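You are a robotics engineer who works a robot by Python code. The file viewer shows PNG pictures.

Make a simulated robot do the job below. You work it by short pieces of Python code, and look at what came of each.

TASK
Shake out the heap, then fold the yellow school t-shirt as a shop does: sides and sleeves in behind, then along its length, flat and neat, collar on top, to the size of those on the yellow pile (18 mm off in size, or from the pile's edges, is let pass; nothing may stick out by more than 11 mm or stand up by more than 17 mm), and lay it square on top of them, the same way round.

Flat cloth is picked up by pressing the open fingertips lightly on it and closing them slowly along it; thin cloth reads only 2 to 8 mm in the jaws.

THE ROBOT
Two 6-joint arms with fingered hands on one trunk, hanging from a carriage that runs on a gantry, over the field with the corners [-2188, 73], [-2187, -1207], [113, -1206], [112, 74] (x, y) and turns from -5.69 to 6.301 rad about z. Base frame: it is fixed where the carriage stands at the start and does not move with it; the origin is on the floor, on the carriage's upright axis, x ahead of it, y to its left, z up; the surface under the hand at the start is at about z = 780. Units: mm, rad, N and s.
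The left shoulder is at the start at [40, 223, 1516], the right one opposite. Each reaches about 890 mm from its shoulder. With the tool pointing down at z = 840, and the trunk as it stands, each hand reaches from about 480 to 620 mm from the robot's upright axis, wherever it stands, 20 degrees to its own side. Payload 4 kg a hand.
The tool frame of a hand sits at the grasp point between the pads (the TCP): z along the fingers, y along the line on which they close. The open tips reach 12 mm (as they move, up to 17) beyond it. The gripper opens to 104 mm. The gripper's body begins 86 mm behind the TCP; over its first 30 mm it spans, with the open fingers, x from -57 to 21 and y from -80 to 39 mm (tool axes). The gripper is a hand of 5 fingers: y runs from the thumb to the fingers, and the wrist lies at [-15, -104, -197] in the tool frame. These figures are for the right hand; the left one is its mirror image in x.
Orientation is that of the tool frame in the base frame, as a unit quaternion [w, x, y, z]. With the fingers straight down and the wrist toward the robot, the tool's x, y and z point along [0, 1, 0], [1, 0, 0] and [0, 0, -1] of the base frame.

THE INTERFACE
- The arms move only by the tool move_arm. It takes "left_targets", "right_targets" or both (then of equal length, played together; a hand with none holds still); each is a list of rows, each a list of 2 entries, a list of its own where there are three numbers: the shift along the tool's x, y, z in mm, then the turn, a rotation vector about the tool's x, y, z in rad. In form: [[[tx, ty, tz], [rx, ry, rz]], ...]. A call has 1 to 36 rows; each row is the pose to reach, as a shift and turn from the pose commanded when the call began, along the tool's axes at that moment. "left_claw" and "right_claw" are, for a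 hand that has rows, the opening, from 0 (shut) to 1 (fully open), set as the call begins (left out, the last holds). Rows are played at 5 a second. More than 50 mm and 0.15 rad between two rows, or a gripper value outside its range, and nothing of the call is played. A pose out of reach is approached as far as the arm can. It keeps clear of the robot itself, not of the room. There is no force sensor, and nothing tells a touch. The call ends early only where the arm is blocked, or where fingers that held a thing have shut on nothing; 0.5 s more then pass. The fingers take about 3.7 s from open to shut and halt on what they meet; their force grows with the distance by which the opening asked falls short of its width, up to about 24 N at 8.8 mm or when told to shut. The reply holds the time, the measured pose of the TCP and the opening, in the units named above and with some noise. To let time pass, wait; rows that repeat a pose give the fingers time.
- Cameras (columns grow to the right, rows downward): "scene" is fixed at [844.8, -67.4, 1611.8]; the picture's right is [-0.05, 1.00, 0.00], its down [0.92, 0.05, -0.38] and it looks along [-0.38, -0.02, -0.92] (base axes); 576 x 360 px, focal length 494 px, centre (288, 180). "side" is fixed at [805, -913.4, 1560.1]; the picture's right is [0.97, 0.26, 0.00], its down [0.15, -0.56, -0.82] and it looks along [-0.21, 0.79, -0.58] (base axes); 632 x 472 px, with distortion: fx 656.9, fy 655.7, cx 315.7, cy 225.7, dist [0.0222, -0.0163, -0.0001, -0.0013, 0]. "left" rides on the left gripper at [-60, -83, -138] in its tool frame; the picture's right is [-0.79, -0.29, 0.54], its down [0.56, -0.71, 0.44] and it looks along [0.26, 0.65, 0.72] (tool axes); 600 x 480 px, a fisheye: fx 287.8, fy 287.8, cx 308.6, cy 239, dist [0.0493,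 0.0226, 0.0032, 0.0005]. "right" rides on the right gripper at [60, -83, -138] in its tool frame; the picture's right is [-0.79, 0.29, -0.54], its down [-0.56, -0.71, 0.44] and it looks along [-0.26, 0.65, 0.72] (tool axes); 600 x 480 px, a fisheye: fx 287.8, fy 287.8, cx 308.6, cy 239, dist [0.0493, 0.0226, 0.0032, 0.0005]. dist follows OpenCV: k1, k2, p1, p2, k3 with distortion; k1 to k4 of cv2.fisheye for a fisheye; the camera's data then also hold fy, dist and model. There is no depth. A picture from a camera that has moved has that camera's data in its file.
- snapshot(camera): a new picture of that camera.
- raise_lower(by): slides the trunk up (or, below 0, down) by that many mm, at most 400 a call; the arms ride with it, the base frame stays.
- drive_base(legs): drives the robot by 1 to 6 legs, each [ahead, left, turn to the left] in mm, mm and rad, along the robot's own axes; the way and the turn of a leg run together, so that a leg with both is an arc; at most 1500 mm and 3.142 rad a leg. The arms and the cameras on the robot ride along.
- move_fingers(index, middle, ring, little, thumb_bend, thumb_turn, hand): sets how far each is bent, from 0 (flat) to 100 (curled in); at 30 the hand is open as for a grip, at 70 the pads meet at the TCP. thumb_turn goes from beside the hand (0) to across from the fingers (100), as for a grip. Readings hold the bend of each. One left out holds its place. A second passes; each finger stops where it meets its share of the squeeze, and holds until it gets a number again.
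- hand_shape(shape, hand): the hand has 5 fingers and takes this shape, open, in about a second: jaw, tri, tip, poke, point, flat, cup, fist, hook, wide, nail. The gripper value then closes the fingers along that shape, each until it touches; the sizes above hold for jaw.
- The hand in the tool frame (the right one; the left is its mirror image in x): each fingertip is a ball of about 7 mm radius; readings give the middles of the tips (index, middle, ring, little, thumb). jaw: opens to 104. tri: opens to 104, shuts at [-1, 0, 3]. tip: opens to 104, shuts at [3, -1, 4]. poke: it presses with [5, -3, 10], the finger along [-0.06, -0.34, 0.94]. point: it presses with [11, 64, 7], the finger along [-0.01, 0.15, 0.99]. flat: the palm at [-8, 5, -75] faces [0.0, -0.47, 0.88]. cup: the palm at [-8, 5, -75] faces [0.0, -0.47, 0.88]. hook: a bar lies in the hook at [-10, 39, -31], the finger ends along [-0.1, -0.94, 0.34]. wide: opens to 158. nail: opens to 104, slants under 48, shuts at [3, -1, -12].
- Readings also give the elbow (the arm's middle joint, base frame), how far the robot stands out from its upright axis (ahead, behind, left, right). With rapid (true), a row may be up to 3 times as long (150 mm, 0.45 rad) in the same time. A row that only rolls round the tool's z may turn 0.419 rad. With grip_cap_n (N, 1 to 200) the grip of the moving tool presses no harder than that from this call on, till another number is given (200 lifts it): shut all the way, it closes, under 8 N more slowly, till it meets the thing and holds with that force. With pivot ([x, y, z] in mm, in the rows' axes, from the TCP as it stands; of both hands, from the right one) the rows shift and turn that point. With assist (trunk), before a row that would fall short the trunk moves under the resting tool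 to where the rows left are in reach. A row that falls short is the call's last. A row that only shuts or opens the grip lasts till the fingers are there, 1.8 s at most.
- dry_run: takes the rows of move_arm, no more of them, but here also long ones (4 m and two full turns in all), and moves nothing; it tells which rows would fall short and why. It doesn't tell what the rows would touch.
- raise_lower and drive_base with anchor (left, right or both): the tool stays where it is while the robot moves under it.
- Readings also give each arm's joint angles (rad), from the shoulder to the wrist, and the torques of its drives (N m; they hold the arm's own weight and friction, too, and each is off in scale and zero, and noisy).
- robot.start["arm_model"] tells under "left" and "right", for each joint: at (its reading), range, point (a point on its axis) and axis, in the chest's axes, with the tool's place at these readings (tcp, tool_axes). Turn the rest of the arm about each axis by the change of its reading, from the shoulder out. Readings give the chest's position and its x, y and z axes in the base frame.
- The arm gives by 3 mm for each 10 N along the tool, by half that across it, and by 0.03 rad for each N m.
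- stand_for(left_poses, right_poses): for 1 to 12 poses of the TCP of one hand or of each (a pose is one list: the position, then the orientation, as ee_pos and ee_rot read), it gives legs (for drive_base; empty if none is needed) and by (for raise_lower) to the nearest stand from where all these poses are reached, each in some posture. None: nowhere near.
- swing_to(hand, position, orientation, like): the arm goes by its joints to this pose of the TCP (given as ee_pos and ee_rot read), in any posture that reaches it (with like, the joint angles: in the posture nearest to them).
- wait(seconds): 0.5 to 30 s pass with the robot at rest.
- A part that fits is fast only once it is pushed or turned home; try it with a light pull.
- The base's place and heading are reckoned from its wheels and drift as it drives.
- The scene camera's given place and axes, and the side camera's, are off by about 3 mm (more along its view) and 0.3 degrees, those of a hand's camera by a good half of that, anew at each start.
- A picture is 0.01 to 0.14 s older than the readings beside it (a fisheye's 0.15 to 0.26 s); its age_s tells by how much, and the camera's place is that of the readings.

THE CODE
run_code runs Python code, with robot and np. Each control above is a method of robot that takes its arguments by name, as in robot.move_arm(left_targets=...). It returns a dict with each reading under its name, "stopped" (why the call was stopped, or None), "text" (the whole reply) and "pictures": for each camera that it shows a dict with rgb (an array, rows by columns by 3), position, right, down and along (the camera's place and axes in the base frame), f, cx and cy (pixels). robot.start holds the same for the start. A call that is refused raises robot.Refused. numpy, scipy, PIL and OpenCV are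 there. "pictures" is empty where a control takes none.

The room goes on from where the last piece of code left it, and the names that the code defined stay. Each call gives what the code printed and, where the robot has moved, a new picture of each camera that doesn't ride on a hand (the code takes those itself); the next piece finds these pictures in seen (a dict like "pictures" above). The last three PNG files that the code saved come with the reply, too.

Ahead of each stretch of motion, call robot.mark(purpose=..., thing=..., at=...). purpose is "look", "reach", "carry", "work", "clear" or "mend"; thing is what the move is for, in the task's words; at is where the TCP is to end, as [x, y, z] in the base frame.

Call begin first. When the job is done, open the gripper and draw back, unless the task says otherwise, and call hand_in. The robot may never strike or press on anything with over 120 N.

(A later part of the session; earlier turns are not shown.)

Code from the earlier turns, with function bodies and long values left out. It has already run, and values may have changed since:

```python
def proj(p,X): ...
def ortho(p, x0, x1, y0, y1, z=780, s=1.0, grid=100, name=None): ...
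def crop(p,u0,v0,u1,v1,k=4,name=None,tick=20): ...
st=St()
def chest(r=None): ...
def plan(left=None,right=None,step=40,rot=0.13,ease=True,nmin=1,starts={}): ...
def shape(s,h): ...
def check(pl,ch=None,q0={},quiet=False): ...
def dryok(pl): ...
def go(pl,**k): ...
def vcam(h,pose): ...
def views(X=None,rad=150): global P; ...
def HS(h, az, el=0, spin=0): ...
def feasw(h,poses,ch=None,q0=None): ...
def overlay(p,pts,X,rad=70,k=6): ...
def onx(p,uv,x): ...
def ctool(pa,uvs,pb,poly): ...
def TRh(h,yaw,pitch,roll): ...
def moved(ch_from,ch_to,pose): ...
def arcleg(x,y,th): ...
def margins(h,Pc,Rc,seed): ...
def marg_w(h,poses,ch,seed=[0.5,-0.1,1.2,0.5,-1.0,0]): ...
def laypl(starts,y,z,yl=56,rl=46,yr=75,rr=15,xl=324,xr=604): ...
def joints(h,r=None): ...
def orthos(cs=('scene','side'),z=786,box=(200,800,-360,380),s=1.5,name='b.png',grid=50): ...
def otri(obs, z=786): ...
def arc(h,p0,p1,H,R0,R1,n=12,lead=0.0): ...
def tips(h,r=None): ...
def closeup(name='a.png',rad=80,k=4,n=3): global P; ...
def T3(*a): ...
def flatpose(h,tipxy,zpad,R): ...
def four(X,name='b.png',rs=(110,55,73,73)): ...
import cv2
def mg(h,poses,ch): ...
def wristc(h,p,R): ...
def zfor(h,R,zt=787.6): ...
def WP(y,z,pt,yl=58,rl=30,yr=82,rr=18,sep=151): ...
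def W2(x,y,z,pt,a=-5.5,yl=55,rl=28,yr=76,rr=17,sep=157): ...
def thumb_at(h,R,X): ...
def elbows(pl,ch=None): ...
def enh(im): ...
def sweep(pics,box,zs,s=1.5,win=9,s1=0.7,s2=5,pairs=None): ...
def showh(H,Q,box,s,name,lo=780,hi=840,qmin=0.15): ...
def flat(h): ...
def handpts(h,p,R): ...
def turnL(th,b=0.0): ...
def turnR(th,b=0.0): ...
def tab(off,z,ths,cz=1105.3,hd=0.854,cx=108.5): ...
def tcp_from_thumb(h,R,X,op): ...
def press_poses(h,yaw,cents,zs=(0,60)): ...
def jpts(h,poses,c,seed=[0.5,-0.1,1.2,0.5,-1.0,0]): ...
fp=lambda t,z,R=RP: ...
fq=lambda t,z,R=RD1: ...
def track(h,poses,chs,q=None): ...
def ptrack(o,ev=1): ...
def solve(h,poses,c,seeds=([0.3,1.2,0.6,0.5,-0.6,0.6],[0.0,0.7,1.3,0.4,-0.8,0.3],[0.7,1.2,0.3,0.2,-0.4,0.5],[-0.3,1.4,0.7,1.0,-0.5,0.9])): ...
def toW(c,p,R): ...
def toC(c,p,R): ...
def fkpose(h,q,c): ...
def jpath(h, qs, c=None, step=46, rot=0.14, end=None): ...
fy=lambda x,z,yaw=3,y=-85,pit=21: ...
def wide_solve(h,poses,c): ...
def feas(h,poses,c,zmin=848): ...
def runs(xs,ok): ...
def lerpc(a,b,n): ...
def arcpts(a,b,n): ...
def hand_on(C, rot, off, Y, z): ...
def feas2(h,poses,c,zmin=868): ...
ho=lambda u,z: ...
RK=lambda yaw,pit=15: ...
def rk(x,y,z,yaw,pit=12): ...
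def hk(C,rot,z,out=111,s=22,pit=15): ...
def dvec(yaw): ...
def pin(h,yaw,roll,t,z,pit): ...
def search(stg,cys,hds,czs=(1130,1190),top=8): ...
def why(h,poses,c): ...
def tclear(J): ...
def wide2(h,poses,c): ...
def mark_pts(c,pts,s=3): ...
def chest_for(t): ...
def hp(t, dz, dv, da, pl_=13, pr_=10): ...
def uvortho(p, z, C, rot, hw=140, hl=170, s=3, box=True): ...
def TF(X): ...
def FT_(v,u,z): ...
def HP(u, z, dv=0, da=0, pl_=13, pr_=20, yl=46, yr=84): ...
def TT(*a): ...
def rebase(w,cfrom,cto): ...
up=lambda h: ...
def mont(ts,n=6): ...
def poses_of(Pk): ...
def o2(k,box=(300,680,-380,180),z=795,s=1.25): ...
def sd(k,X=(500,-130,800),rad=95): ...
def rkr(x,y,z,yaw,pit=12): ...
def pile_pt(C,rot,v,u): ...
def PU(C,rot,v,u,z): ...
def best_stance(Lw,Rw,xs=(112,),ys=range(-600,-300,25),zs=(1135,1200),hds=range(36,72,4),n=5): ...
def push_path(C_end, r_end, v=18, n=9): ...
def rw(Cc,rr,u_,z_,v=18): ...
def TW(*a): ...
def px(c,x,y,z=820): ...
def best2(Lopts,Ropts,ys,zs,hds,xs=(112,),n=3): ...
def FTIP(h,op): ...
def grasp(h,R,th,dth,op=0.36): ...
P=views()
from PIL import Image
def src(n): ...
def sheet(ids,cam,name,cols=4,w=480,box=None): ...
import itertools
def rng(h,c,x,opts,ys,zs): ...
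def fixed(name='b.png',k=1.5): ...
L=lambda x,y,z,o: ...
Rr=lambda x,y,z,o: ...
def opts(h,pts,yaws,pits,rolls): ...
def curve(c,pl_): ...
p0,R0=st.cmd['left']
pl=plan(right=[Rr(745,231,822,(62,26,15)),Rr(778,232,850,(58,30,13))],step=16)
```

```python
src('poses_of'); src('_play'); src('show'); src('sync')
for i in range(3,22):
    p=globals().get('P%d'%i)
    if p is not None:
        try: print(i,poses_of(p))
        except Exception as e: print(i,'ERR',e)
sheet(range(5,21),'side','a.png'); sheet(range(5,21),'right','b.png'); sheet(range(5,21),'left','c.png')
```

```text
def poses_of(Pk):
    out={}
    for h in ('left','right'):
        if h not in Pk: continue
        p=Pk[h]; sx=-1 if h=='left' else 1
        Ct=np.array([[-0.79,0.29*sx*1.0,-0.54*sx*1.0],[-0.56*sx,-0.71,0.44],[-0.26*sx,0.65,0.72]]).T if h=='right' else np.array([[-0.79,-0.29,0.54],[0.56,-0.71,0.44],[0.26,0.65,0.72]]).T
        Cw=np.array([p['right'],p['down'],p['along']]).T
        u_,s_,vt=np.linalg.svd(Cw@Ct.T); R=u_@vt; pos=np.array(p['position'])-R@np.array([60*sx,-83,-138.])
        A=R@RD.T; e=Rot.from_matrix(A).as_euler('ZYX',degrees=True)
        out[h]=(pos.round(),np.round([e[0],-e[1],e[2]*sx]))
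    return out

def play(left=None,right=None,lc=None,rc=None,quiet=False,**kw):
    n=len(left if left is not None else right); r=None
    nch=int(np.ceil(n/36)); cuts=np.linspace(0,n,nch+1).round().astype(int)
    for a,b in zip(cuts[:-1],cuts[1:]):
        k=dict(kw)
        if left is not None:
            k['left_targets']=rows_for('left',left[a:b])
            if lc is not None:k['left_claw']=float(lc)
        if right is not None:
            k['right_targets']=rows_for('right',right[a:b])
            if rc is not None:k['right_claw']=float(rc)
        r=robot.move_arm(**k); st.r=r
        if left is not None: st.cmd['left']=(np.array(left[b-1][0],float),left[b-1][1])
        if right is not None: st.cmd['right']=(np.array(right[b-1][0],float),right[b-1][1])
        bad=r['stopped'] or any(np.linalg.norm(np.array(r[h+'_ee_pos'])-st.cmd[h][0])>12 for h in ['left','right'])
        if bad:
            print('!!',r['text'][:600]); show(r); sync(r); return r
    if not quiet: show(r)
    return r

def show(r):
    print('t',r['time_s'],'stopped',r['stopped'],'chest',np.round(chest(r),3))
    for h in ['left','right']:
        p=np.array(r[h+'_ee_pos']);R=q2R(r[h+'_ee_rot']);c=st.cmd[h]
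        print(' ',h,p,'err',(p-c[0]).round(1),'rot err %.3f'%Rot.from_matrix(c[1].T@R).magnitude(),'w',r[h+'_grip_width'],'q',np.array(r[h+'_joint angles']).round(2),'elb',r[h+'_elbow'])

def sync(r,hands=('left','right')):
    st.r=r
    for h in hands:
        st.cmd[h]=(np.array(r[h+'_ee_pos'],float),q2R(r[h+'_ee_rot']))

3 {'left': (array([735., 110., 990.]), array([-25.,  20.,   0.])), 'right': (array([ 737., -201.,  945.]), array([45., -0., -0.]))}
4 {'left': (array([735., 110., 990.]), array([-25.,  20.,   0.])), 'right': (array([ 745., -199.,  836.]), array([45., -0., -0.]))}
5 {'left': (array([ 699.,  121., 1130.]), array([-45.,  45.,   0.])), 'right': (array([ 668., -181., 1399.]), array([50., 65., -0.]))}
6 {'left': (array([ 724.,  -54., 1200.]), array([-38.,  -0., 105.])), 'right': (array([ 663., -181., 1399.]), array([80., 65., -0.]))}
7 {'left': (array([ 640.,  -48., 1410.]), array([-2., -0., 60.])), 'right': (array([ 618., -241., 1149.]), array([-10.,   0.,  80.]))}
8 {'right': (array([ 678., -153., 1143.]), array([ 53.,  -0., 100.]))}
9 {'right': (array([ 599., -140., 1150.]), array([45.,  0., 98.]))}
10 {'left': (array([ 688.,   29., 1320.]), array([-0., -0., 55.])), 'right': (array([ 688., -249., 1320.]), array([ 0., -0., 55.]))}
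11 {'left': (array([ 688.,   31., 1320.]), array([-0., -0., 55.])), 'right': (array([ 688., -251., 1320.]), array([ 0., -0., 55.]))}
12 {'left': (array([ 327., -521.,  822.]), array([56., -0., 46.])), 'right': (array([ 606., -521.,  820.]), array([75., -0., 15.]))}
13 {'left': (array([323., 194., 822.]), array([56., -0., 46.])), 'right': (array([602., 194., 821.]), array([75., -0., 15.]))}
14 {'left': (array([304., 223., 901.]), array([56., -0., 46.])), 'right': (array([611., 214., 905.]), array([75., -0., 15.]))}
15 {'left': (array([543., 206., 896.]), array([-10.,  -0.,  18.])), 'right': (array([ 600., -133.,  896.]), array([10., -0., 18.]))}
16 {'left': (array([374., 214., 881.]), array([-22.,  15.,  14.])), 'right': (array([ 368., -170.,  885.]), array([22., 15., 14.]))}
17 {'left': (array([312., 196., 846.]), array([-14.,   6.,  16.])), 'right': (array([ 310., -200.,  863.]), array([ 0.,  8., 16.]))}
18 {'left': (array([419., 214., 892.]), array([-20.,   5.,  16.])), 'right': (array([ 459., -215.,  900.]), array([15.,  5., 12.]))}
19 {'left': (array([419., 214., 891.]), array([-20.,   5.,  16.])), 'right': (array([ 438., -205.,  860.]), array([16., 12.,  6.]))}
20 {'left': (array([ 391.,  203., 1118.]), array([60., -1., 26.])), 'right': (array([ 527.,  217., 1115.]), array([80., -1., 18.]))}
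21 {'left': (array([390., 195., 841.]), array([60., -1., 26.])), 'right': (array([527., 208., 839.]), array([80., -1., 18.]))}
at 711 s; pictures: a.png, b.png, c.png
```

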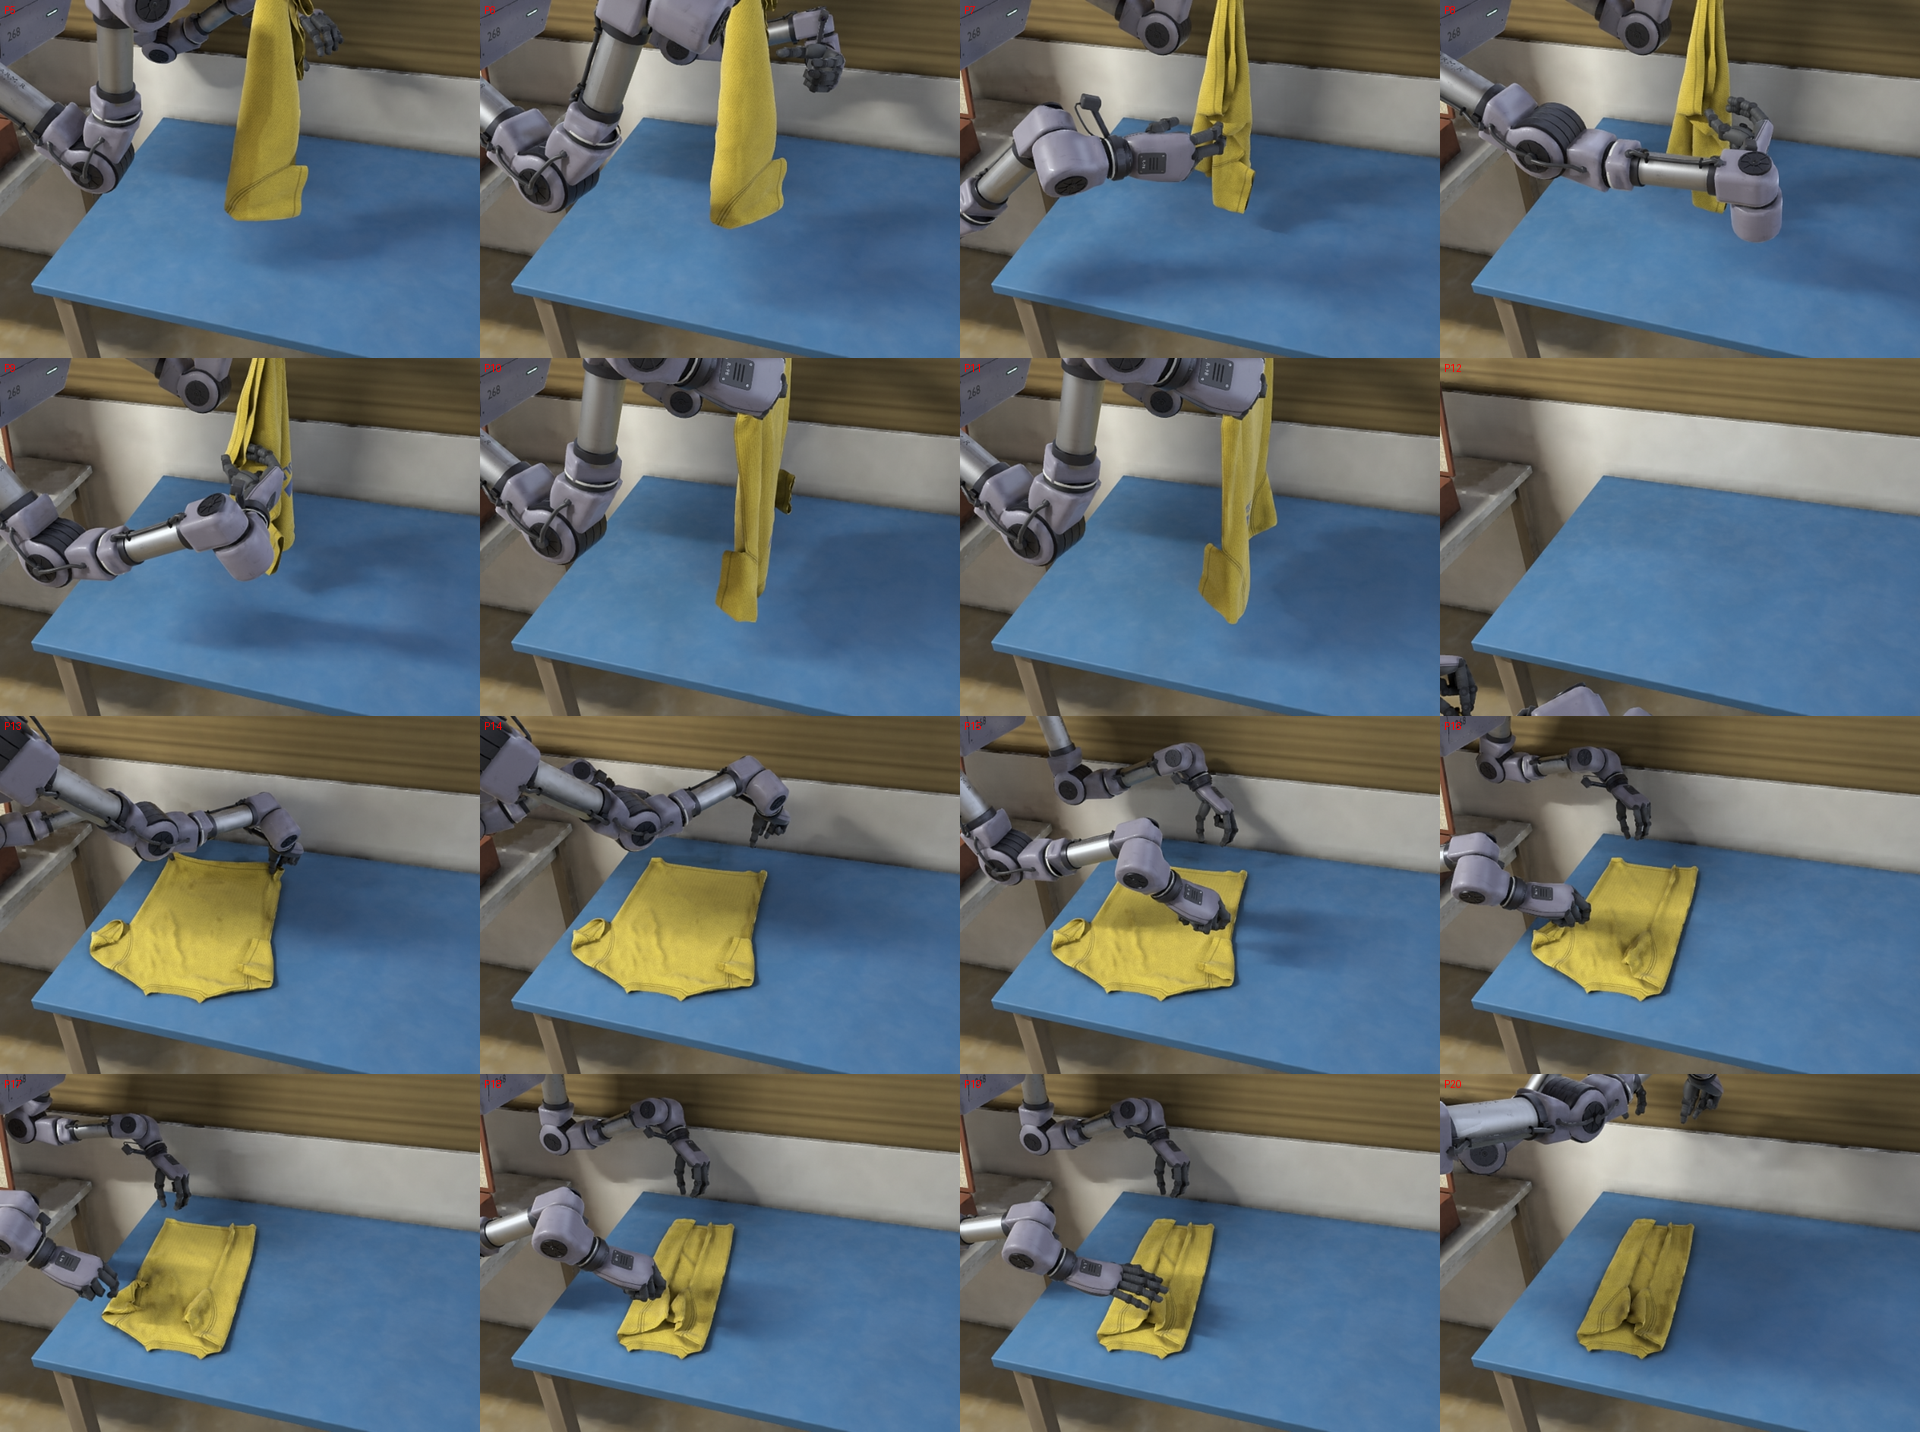

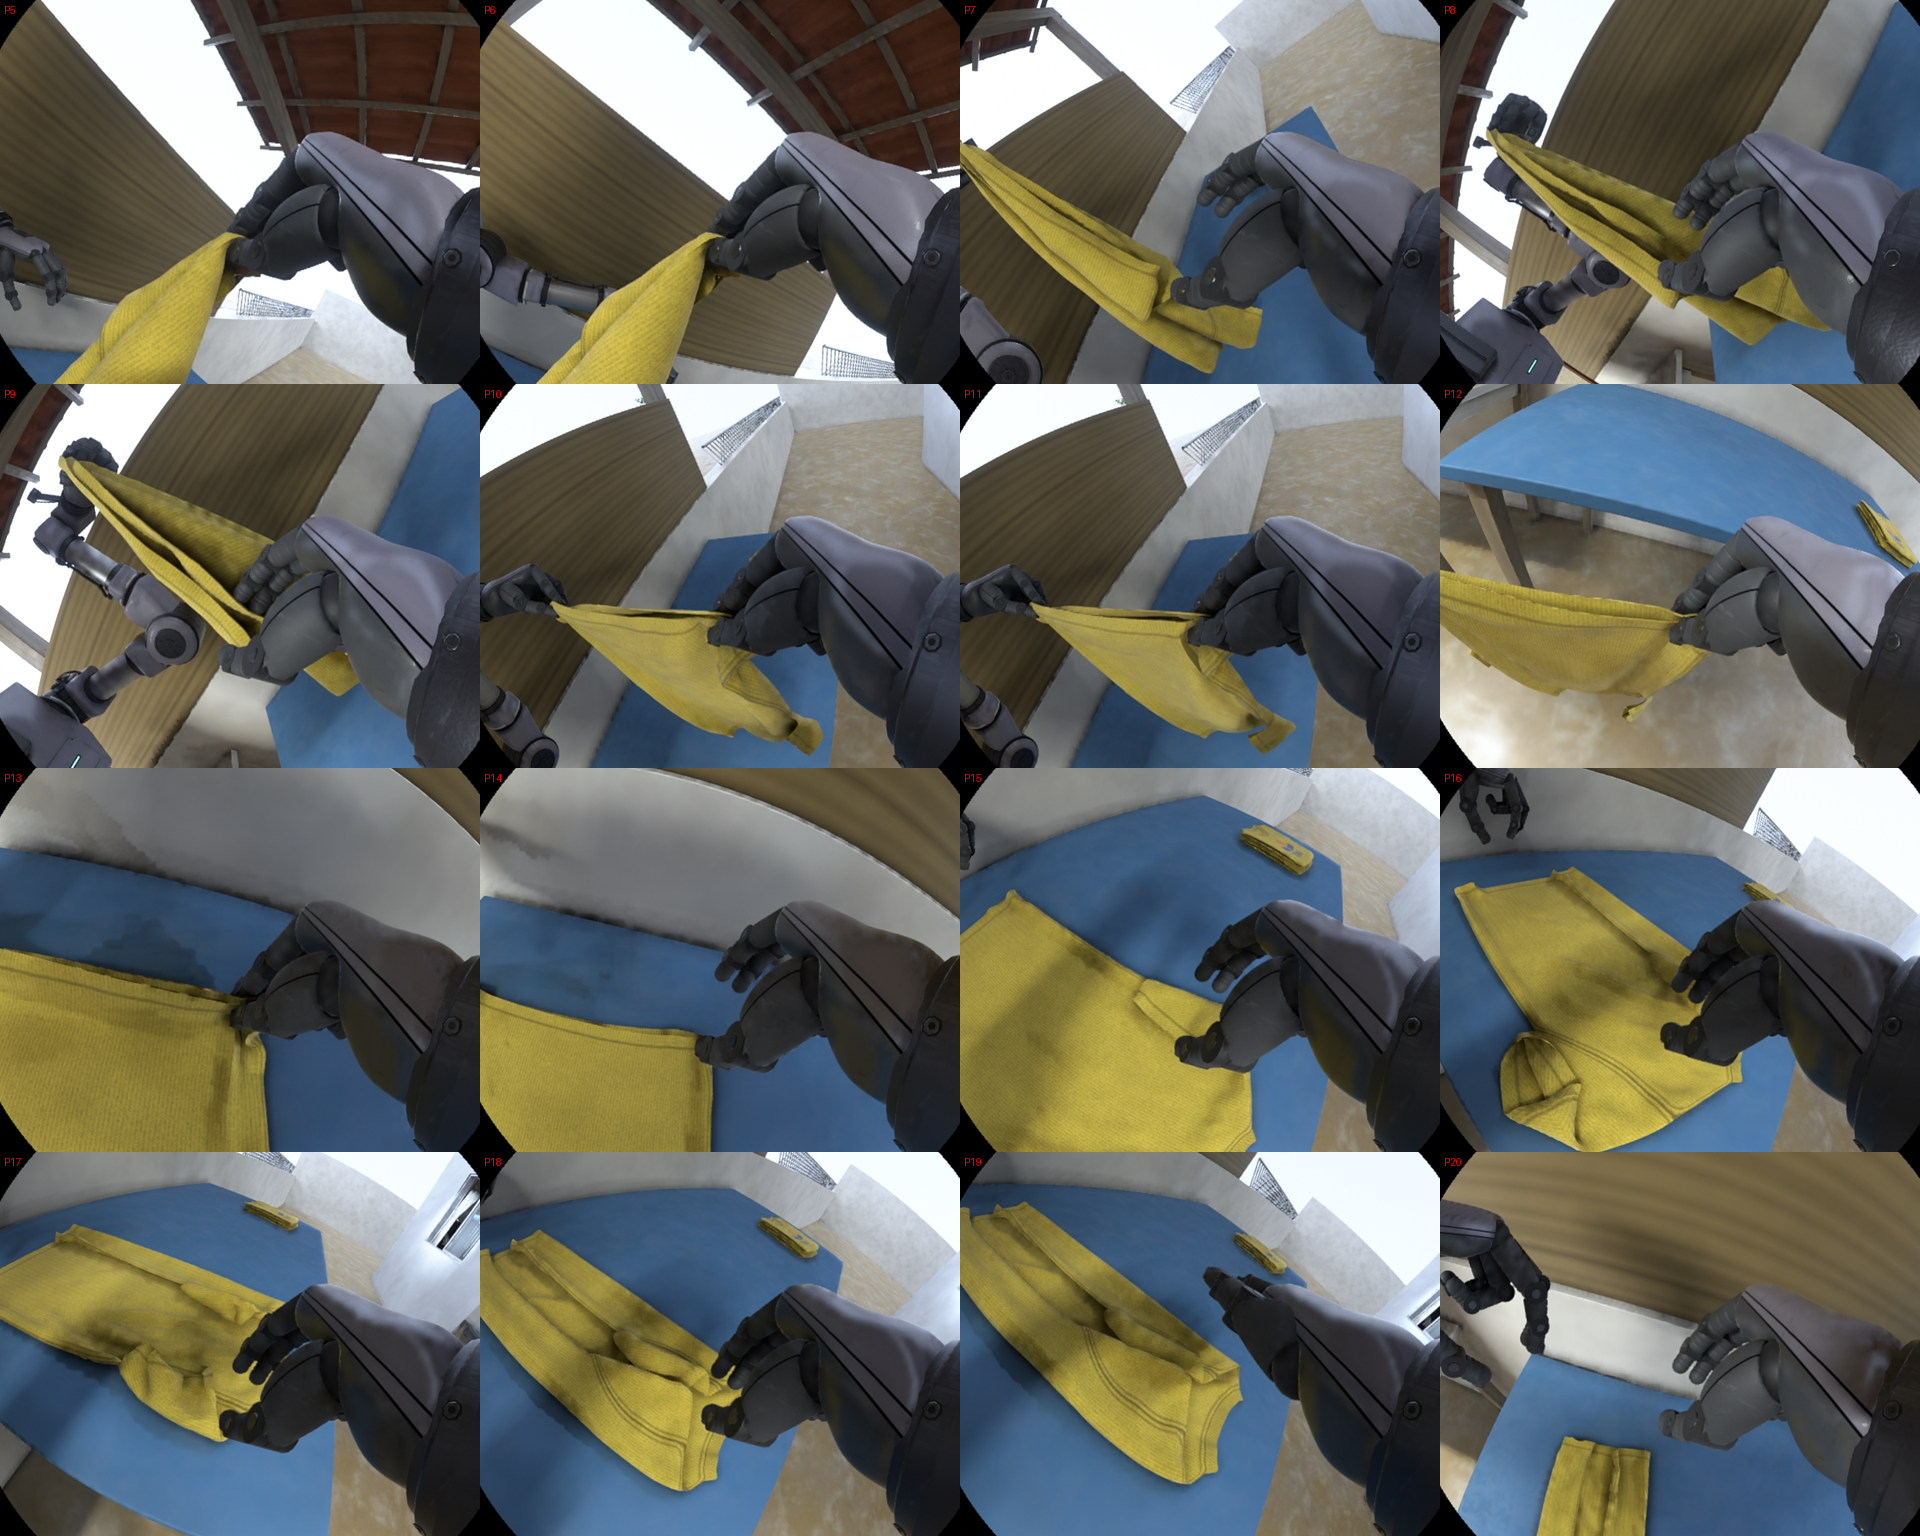

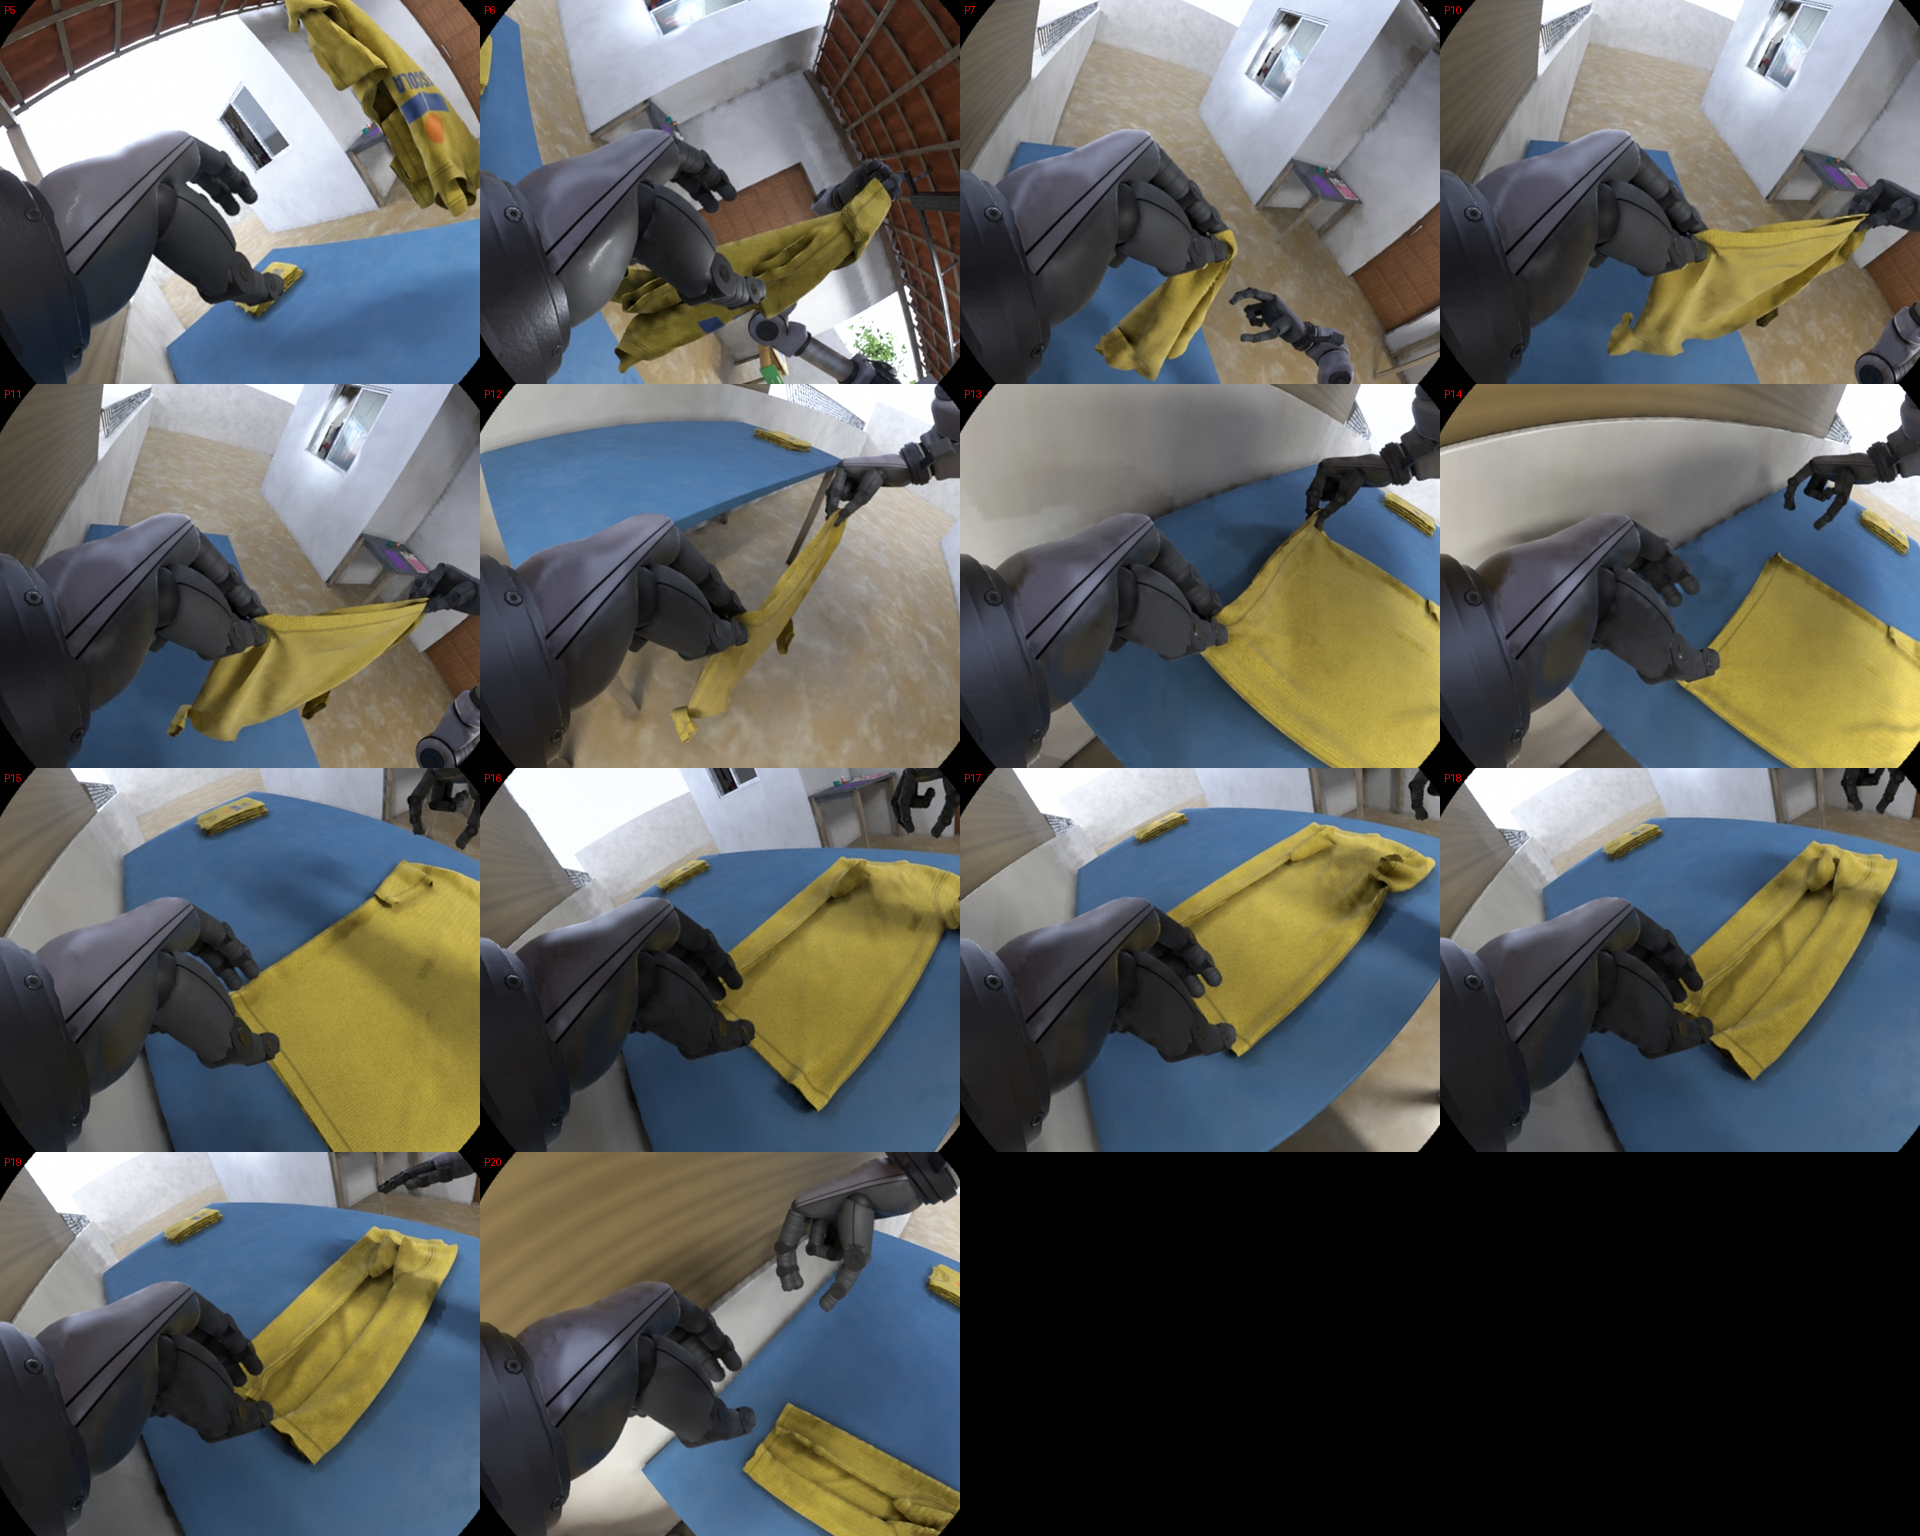

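```python
u=proj(P['right'],np.array([763.5,216,788.])); v=proj(P['side'],np.array([766,226,788.])); print(u,v)
print(TW(('right',*u),('side',*v)))
u=proj(P['scene'],np.array([461,283,790.]));print(u)
u=proj(P['scene'],np.array([459,267,790.])); v=proj(P['left'],np.array([461,261,790.])); print(TW(('scene',*u),('left',*v)))
Lo=opts('left',[(440,255,792),(425,250,860)],(-10,0,15,30,45,60),(0,8),(14,22,30))
Ro=opts('right',[(745,205,790),(760,215,850)],(62,70,78),(0,6),(5,12,18))
r_=best2(Lo,Ro,(-300,-260,-220,-180,-140),(1130,1160,1190,1220,1260),(25,35,42,50),n=10)
```

```text
[251.444 382.281] [438.477 219.72 ]
(array([764.4, 216.3, 791.7]), array([3.1, 3.1]))
[491.023 166.794]
(array([460.3, 263.3, 791.9]), array([2.8, 2.8]))
(0.26, 112, -220, 1160, 42, (15, 8, 14), 0.26, (62, 6, 12), 0.27)
(0.23, 112, -220, 1190, 42, (15, 8, 14), 0.28, (62, 6, 5), 0.23)
(0.22, 112, -260, 1160, 50, (15, 8, 14), 0.22, (62, 6, 12), 0.38)
(0.22, 112, -260, 1190, 50, (15, 8, 14), 0.22, (62, 6, 5), 0.33)
(0.21, 112, -140, 1190, 35, (30, 8, 30), 0.21, (62, 6, 18), 0.28)
(0.21, 112, -140, 1220, 35, (30, 8, 30), 0.21, (62, 6, 18), 0.28)
(0.21, 112, -140, 1260, 35, (30, 8, 30), 0.21, (62, 6, 5), 0.21)
(0.21, 112, -180, 1220, 42, (30, 8, 30), 0.21, (62, 6, 18), 0.35)
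(0.21, 112, -180, 1260, 42, (30, 8, 30), 0.21, (62, 6, 5), 0.28)
(0.19, 112, -180, 1190, 35, (30, 8, 22), 0.32, (62, 6, 12), 0.19)
at 711 s; pictures: none, as the robot has not moved
```

```python
c=chest(); res=[]
for o in itertools.product((52,58,64,70),(2,6,10),(3,8,13)):
    R=TRh('right',*o); g=grasp('right',R,np.array([727,188,787.]),np.array([0,0,0.]),0.38)
    m=feas2('right',[g[0],g[1],(g[0][0]+[0,0,40],R)],c)[0].min()
    F=FTIP('right',0.38)@R.T+g[0][0]
    res.append((round(float(m),2),o,F[:,2].round(1).tolist()))
res.sort(reverse=True)
for r_ in res[:16]: print(r_)
print(st.r['right_fingertips'],st.r['left_fingertips'])
```

```text
(0.32, (52, 10, 13), [797.1, 793.2, 787.0])
(0.3, (58, 10, 8), [796.4, 794.1, 787.0])
(0.29, (64, 10, 3), [795.6, 795.0, 787.0])
(0.29, (52, 10, 8), [796.4, 794.1, 787.0])
(0.28, (58, 10, 3), [795.6, 795.0, 787.0])
(0.26, (58, 10, 13), [797.1, 793.2, 787.0])
(0.26, (52, 10, 3), [795.6, 795.0, 787.0])
(0.23, (64, 10, 8), [796.4, 794.1, 787.0])
(0.22, (70, 10, 3), [795.6, 795.0, 787.0])
(0.17, (52, 6, 8), [792.6, 790.3, 787.0])
(0.16, (52, 6, 13), [793.4, 789.5, 787.0])
(0.16, (52, 6, 3), [791.9, 791.2, 787.0])
(0.13, (58, 6, 3), [791.9, 791.2, 787.0])
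(0.09, (58, 6, 8), [792.6, 790.3, 787.0])
(0.08, (64, 10, 13), [797.1, 793.2, 787.0])
(0.05, (64, 6, 3), [791.9, 791.2, 787.0])
[[4.3, -9.4, -1.3], [-10.8, -1.4, -57.2], [-26.6, -4.4, -65.5], [-42.8, -6.7, -71.7], [-5.2, 3.8, -0.1]] [[-8.0, 22.8, 4.5], [9.5, 21.6, 4.3], [26.3, -7.6, -55.1], [41.6, -8.7, -62.0], [-0.1, -24.2, 3.2]]
at 711 s; pictures: none, as the robot has not moved
```

```python
robot.mark(purpose='reach',thing='far hem corner of the yellow school t-shirt',at=[735,200,790])
shape('tri','right')
RG=TRh('right',60,9,6); g=grasp('right',RG,np.array([727,187,785.5]),np.array([2,3,-0.5]),0.40)
pl=plan(right=[(g[0][0]+[0,0,30],RG)],step=15,rot=0.05,nmin=10)
go(pl,rc=0.40)
views()
p=P['right']; im=ortho(p,660,820,130,270,z=788,s=5,grid=20)
F=FTIP('right',0.40)@RG.T+g[0][0]
for f in F: cv2.circle(im,(int((f[0]-660)*5),int((270-f[1])*5)),35,(255,0,0),1)
Image.fromarray(im).save('b.png'); print(F.round(1),tips('right'))
```

```text
right tri [32.0, 33.0, 95.0, 96.0, 35.0, 99.0] [[10.9, 55.9, 3.7], [-10.1, 55.0, 5.1], [-25.6, -6.6, -55.0], [-41.7, -9.3, -62.3], [-1.2, -54.6, 2.1]] 93.9
right n 10 maxerr 0.0  body 0.30@9 lim 0.30 |q5| 0.58 dq 0.07 elb y<-140 z>1002 wr y<77 z>964 end [ 0.96 -0.1   0.68  0.15 -0.86 -0.15]
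t 714.3 stopped None chest [ 111.4   -275.2   1191.1      0.868]
  left [385.1 231.9 850.6] err [ 0.1 -0.1 -1.4] rot err 0.004 w 29.3 q [ 0.39 -0.01  0.    1.79  0.69 -1.52 -0.25] elb [72.0, 17.0, 884.0]
  right [741.3 210.6 823.6] err [ 0.3 -0.   0.5] rot err 0.006 w 41.0 q [ 0.96 -0.1   0.    0.69  0.15 -0.86 -0.15] elb [474.0, -140.0, 1018.0]
[[747.3 239.3 794. ]
 [763.6 230.2 792.3]
 [727.  187.  785.5]] [[747.9 238.9 824.4]
 [763.8 230.3 823.6]
 [727.5 186.3 816.1]]
at 714 s; pictures: scene, side, a.png, b.png
```

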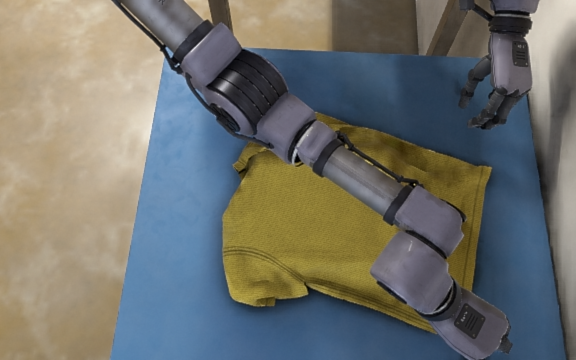

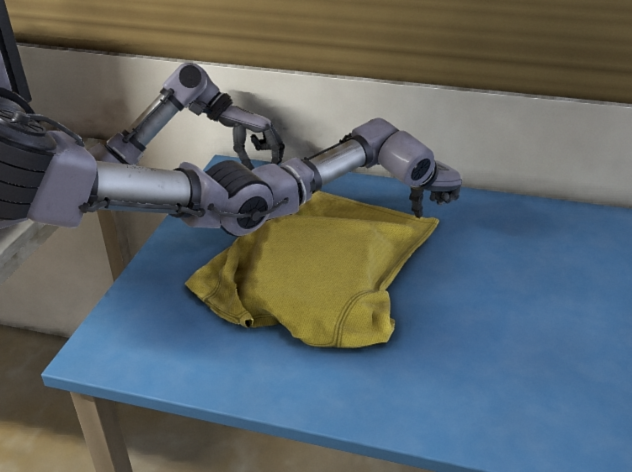

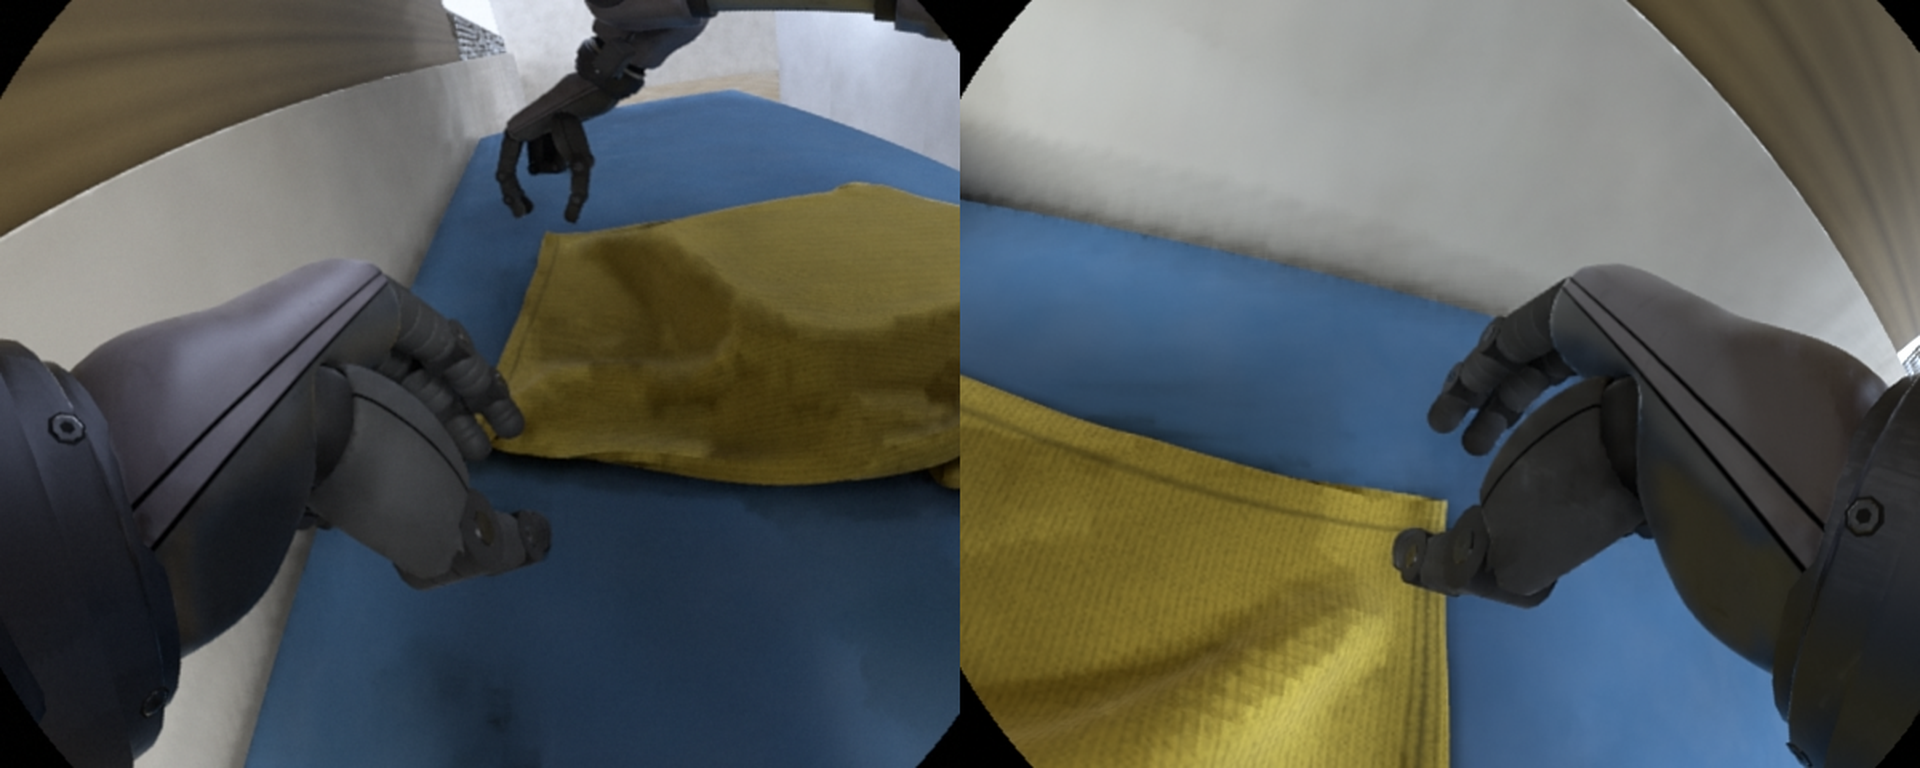

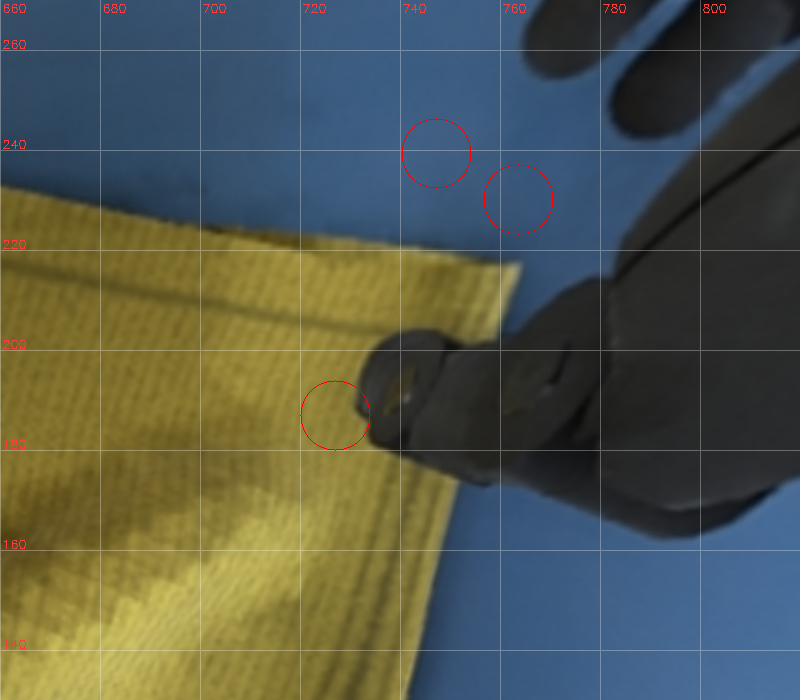

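```python
go(plan(right=[g[0]],step=12))
print(tips('right'))
go(plan(right=[g[1]],step=3,ease=False,nmin=8),rc=0.0,grip_cap_n=14)
go(plan(right=[g[1]],nmin=2),rc=0.0)
print(tips('right'),st.r['right_bend'])
robot.mark(purpose='mend',thing='yellow school t-shirt: lift the hem to free its tucked near corner',at=[725,205,850])
go(plan(right=[(g[1][0]+[-5,4,55],RG)],step=20))
views(); crop(P['right'],200,220,400,400,5,'b.png'); print(st.r['right_bend'],st.r['right_fingertips'])
```

```text
right n 4 maxerr 0.0  body 0.30@0 lim 0.30 |q5| 0.74 dq 0.05 elb y<-137 z>1020 wr y<77 z>969 end [ 0.98 -0.09  0.54  0.18 -0.74 -0.18]
t 715.7 stopped None chest [ 111.6   -275.1   1191.2      0.868]
  left [385.3 232.1 850.6] err [ 0.3  0.1 -1.4] rot err 0.004 w 29.3 q [ 0.39 -0.01  0.    1.79  0.69 -1.52 -0.25] elb [72.0, 17.0, 884.0]
  right [742.4 211.4 797.4] err [1.4 0.8 4.3] rot err 0.006 w 41.4 q [ 0.98 -0.09  0.    0.55  0.17 -0.75 -0.17] elb [478.0, -137.0, 1027.0]
[[749.  239.7 798.2]
 [764.9 231.  797.4]
 [726.4 187.5 789.8]]
right n 8 maxerr 0.0  body 0.29@7 lim 0.31 |q5| 0.76 dq 0.03 elb y<-140 z>994 wr y<75 z>965 end [ 0.87 -0.09  0.75  0.16 -0.84 -0.16]
t 717.8 stopped None chest [ 111.8   -274.7   1191.2      0.868]
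  left [385.5 232.7 850.9] err [ 0.5  0.7 -1.1] rot err 0.004 w 29.3 q [ 0.39 -0.01  0.    1.79  0.69 -1.52 -0.25] elb [72.0, 17.0, 884.0]
  right [734.9 198.4 795.4] err [2.2 2.6 6.1] rot err 0.011 w 0.0 q [ 0.88 -0.1   0.    0.75  0.15 -0.84 -0.16] elb [465.0, -152.0, 995.0]
right n 2 maxerr 0.0  body 0.29@0 lim 0.31 |q5| 0.84 dq 0.01 elb y<-153 z>993 wr y<62 z>965 end [ 0.87 -0.09  0.75  0.16 -0.84 -0.16]
t 718.7 stopped None chest [ 111.8   -274.8   1191.1      0.868]
  left [385.5 232.4 850.9] err [ 0.5  0.4 -1.1] rot err 0.004 w 29.3 q [ 0.39 -0.01  0.    1.79  0.69 -1.52 -0.25] elb [72.0, 17.0, 884.0]
  right [734.8 197.8 794.8] err [2.1 2.  5.5] rot err 0.009 w 0.0 q [ 0.87 -0.09  0.    0.75  0.15 -0.84 -0.16] elb [465.0, -152.0, 995.0]
[[731.3 205.  792. ]
 [741.9 191.7 790.9]
 [730.1 190.4 790.6]] [70.0, 72.0, 100.0, 100.0, 69.0, 100.0]
right n 4 maxerr 0.0  body 0.27@3 lim 0.29 |q5| 0.87 dq 0.06 elb y<-149 z>992 wr y<66 z>974 end [ 0.87 -0.11  0.92  0.12 -1.   -0.12]
t 720.0 stopped None chest [ 111.4   -275.1   1191.1      0.868]
  left [384.9 232.1 850.8] err [-0.1  0.1 -1.2] rot err 0.004 w 29.3 q [ 0.39 -0.01  0.    1.79  0.69 -1.52 -0.25] elb [72.0, 17.0, 884.0]
  right [727.7 199.8 844.5] err [-0.  -0.   0.2] rot err 0.007 w 0.0 q [ 0.87 -0.11  0.    0.92  0.12 -1.   -0.12] elb [459.0, -148.9, 994.0]
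[70.0, 73.0, 100.0, 100.0, 70.0, 100.0] [[5.8, 3.2, 4.4], [-9.4, -2.9, 3.3], [-27.4, -4.8, -66.5], [-42.6, -7.0, -71.4], [-1.4, -9.1, 3.2]]
at 720 s; pictures: scene, side, a.png, b.png
```

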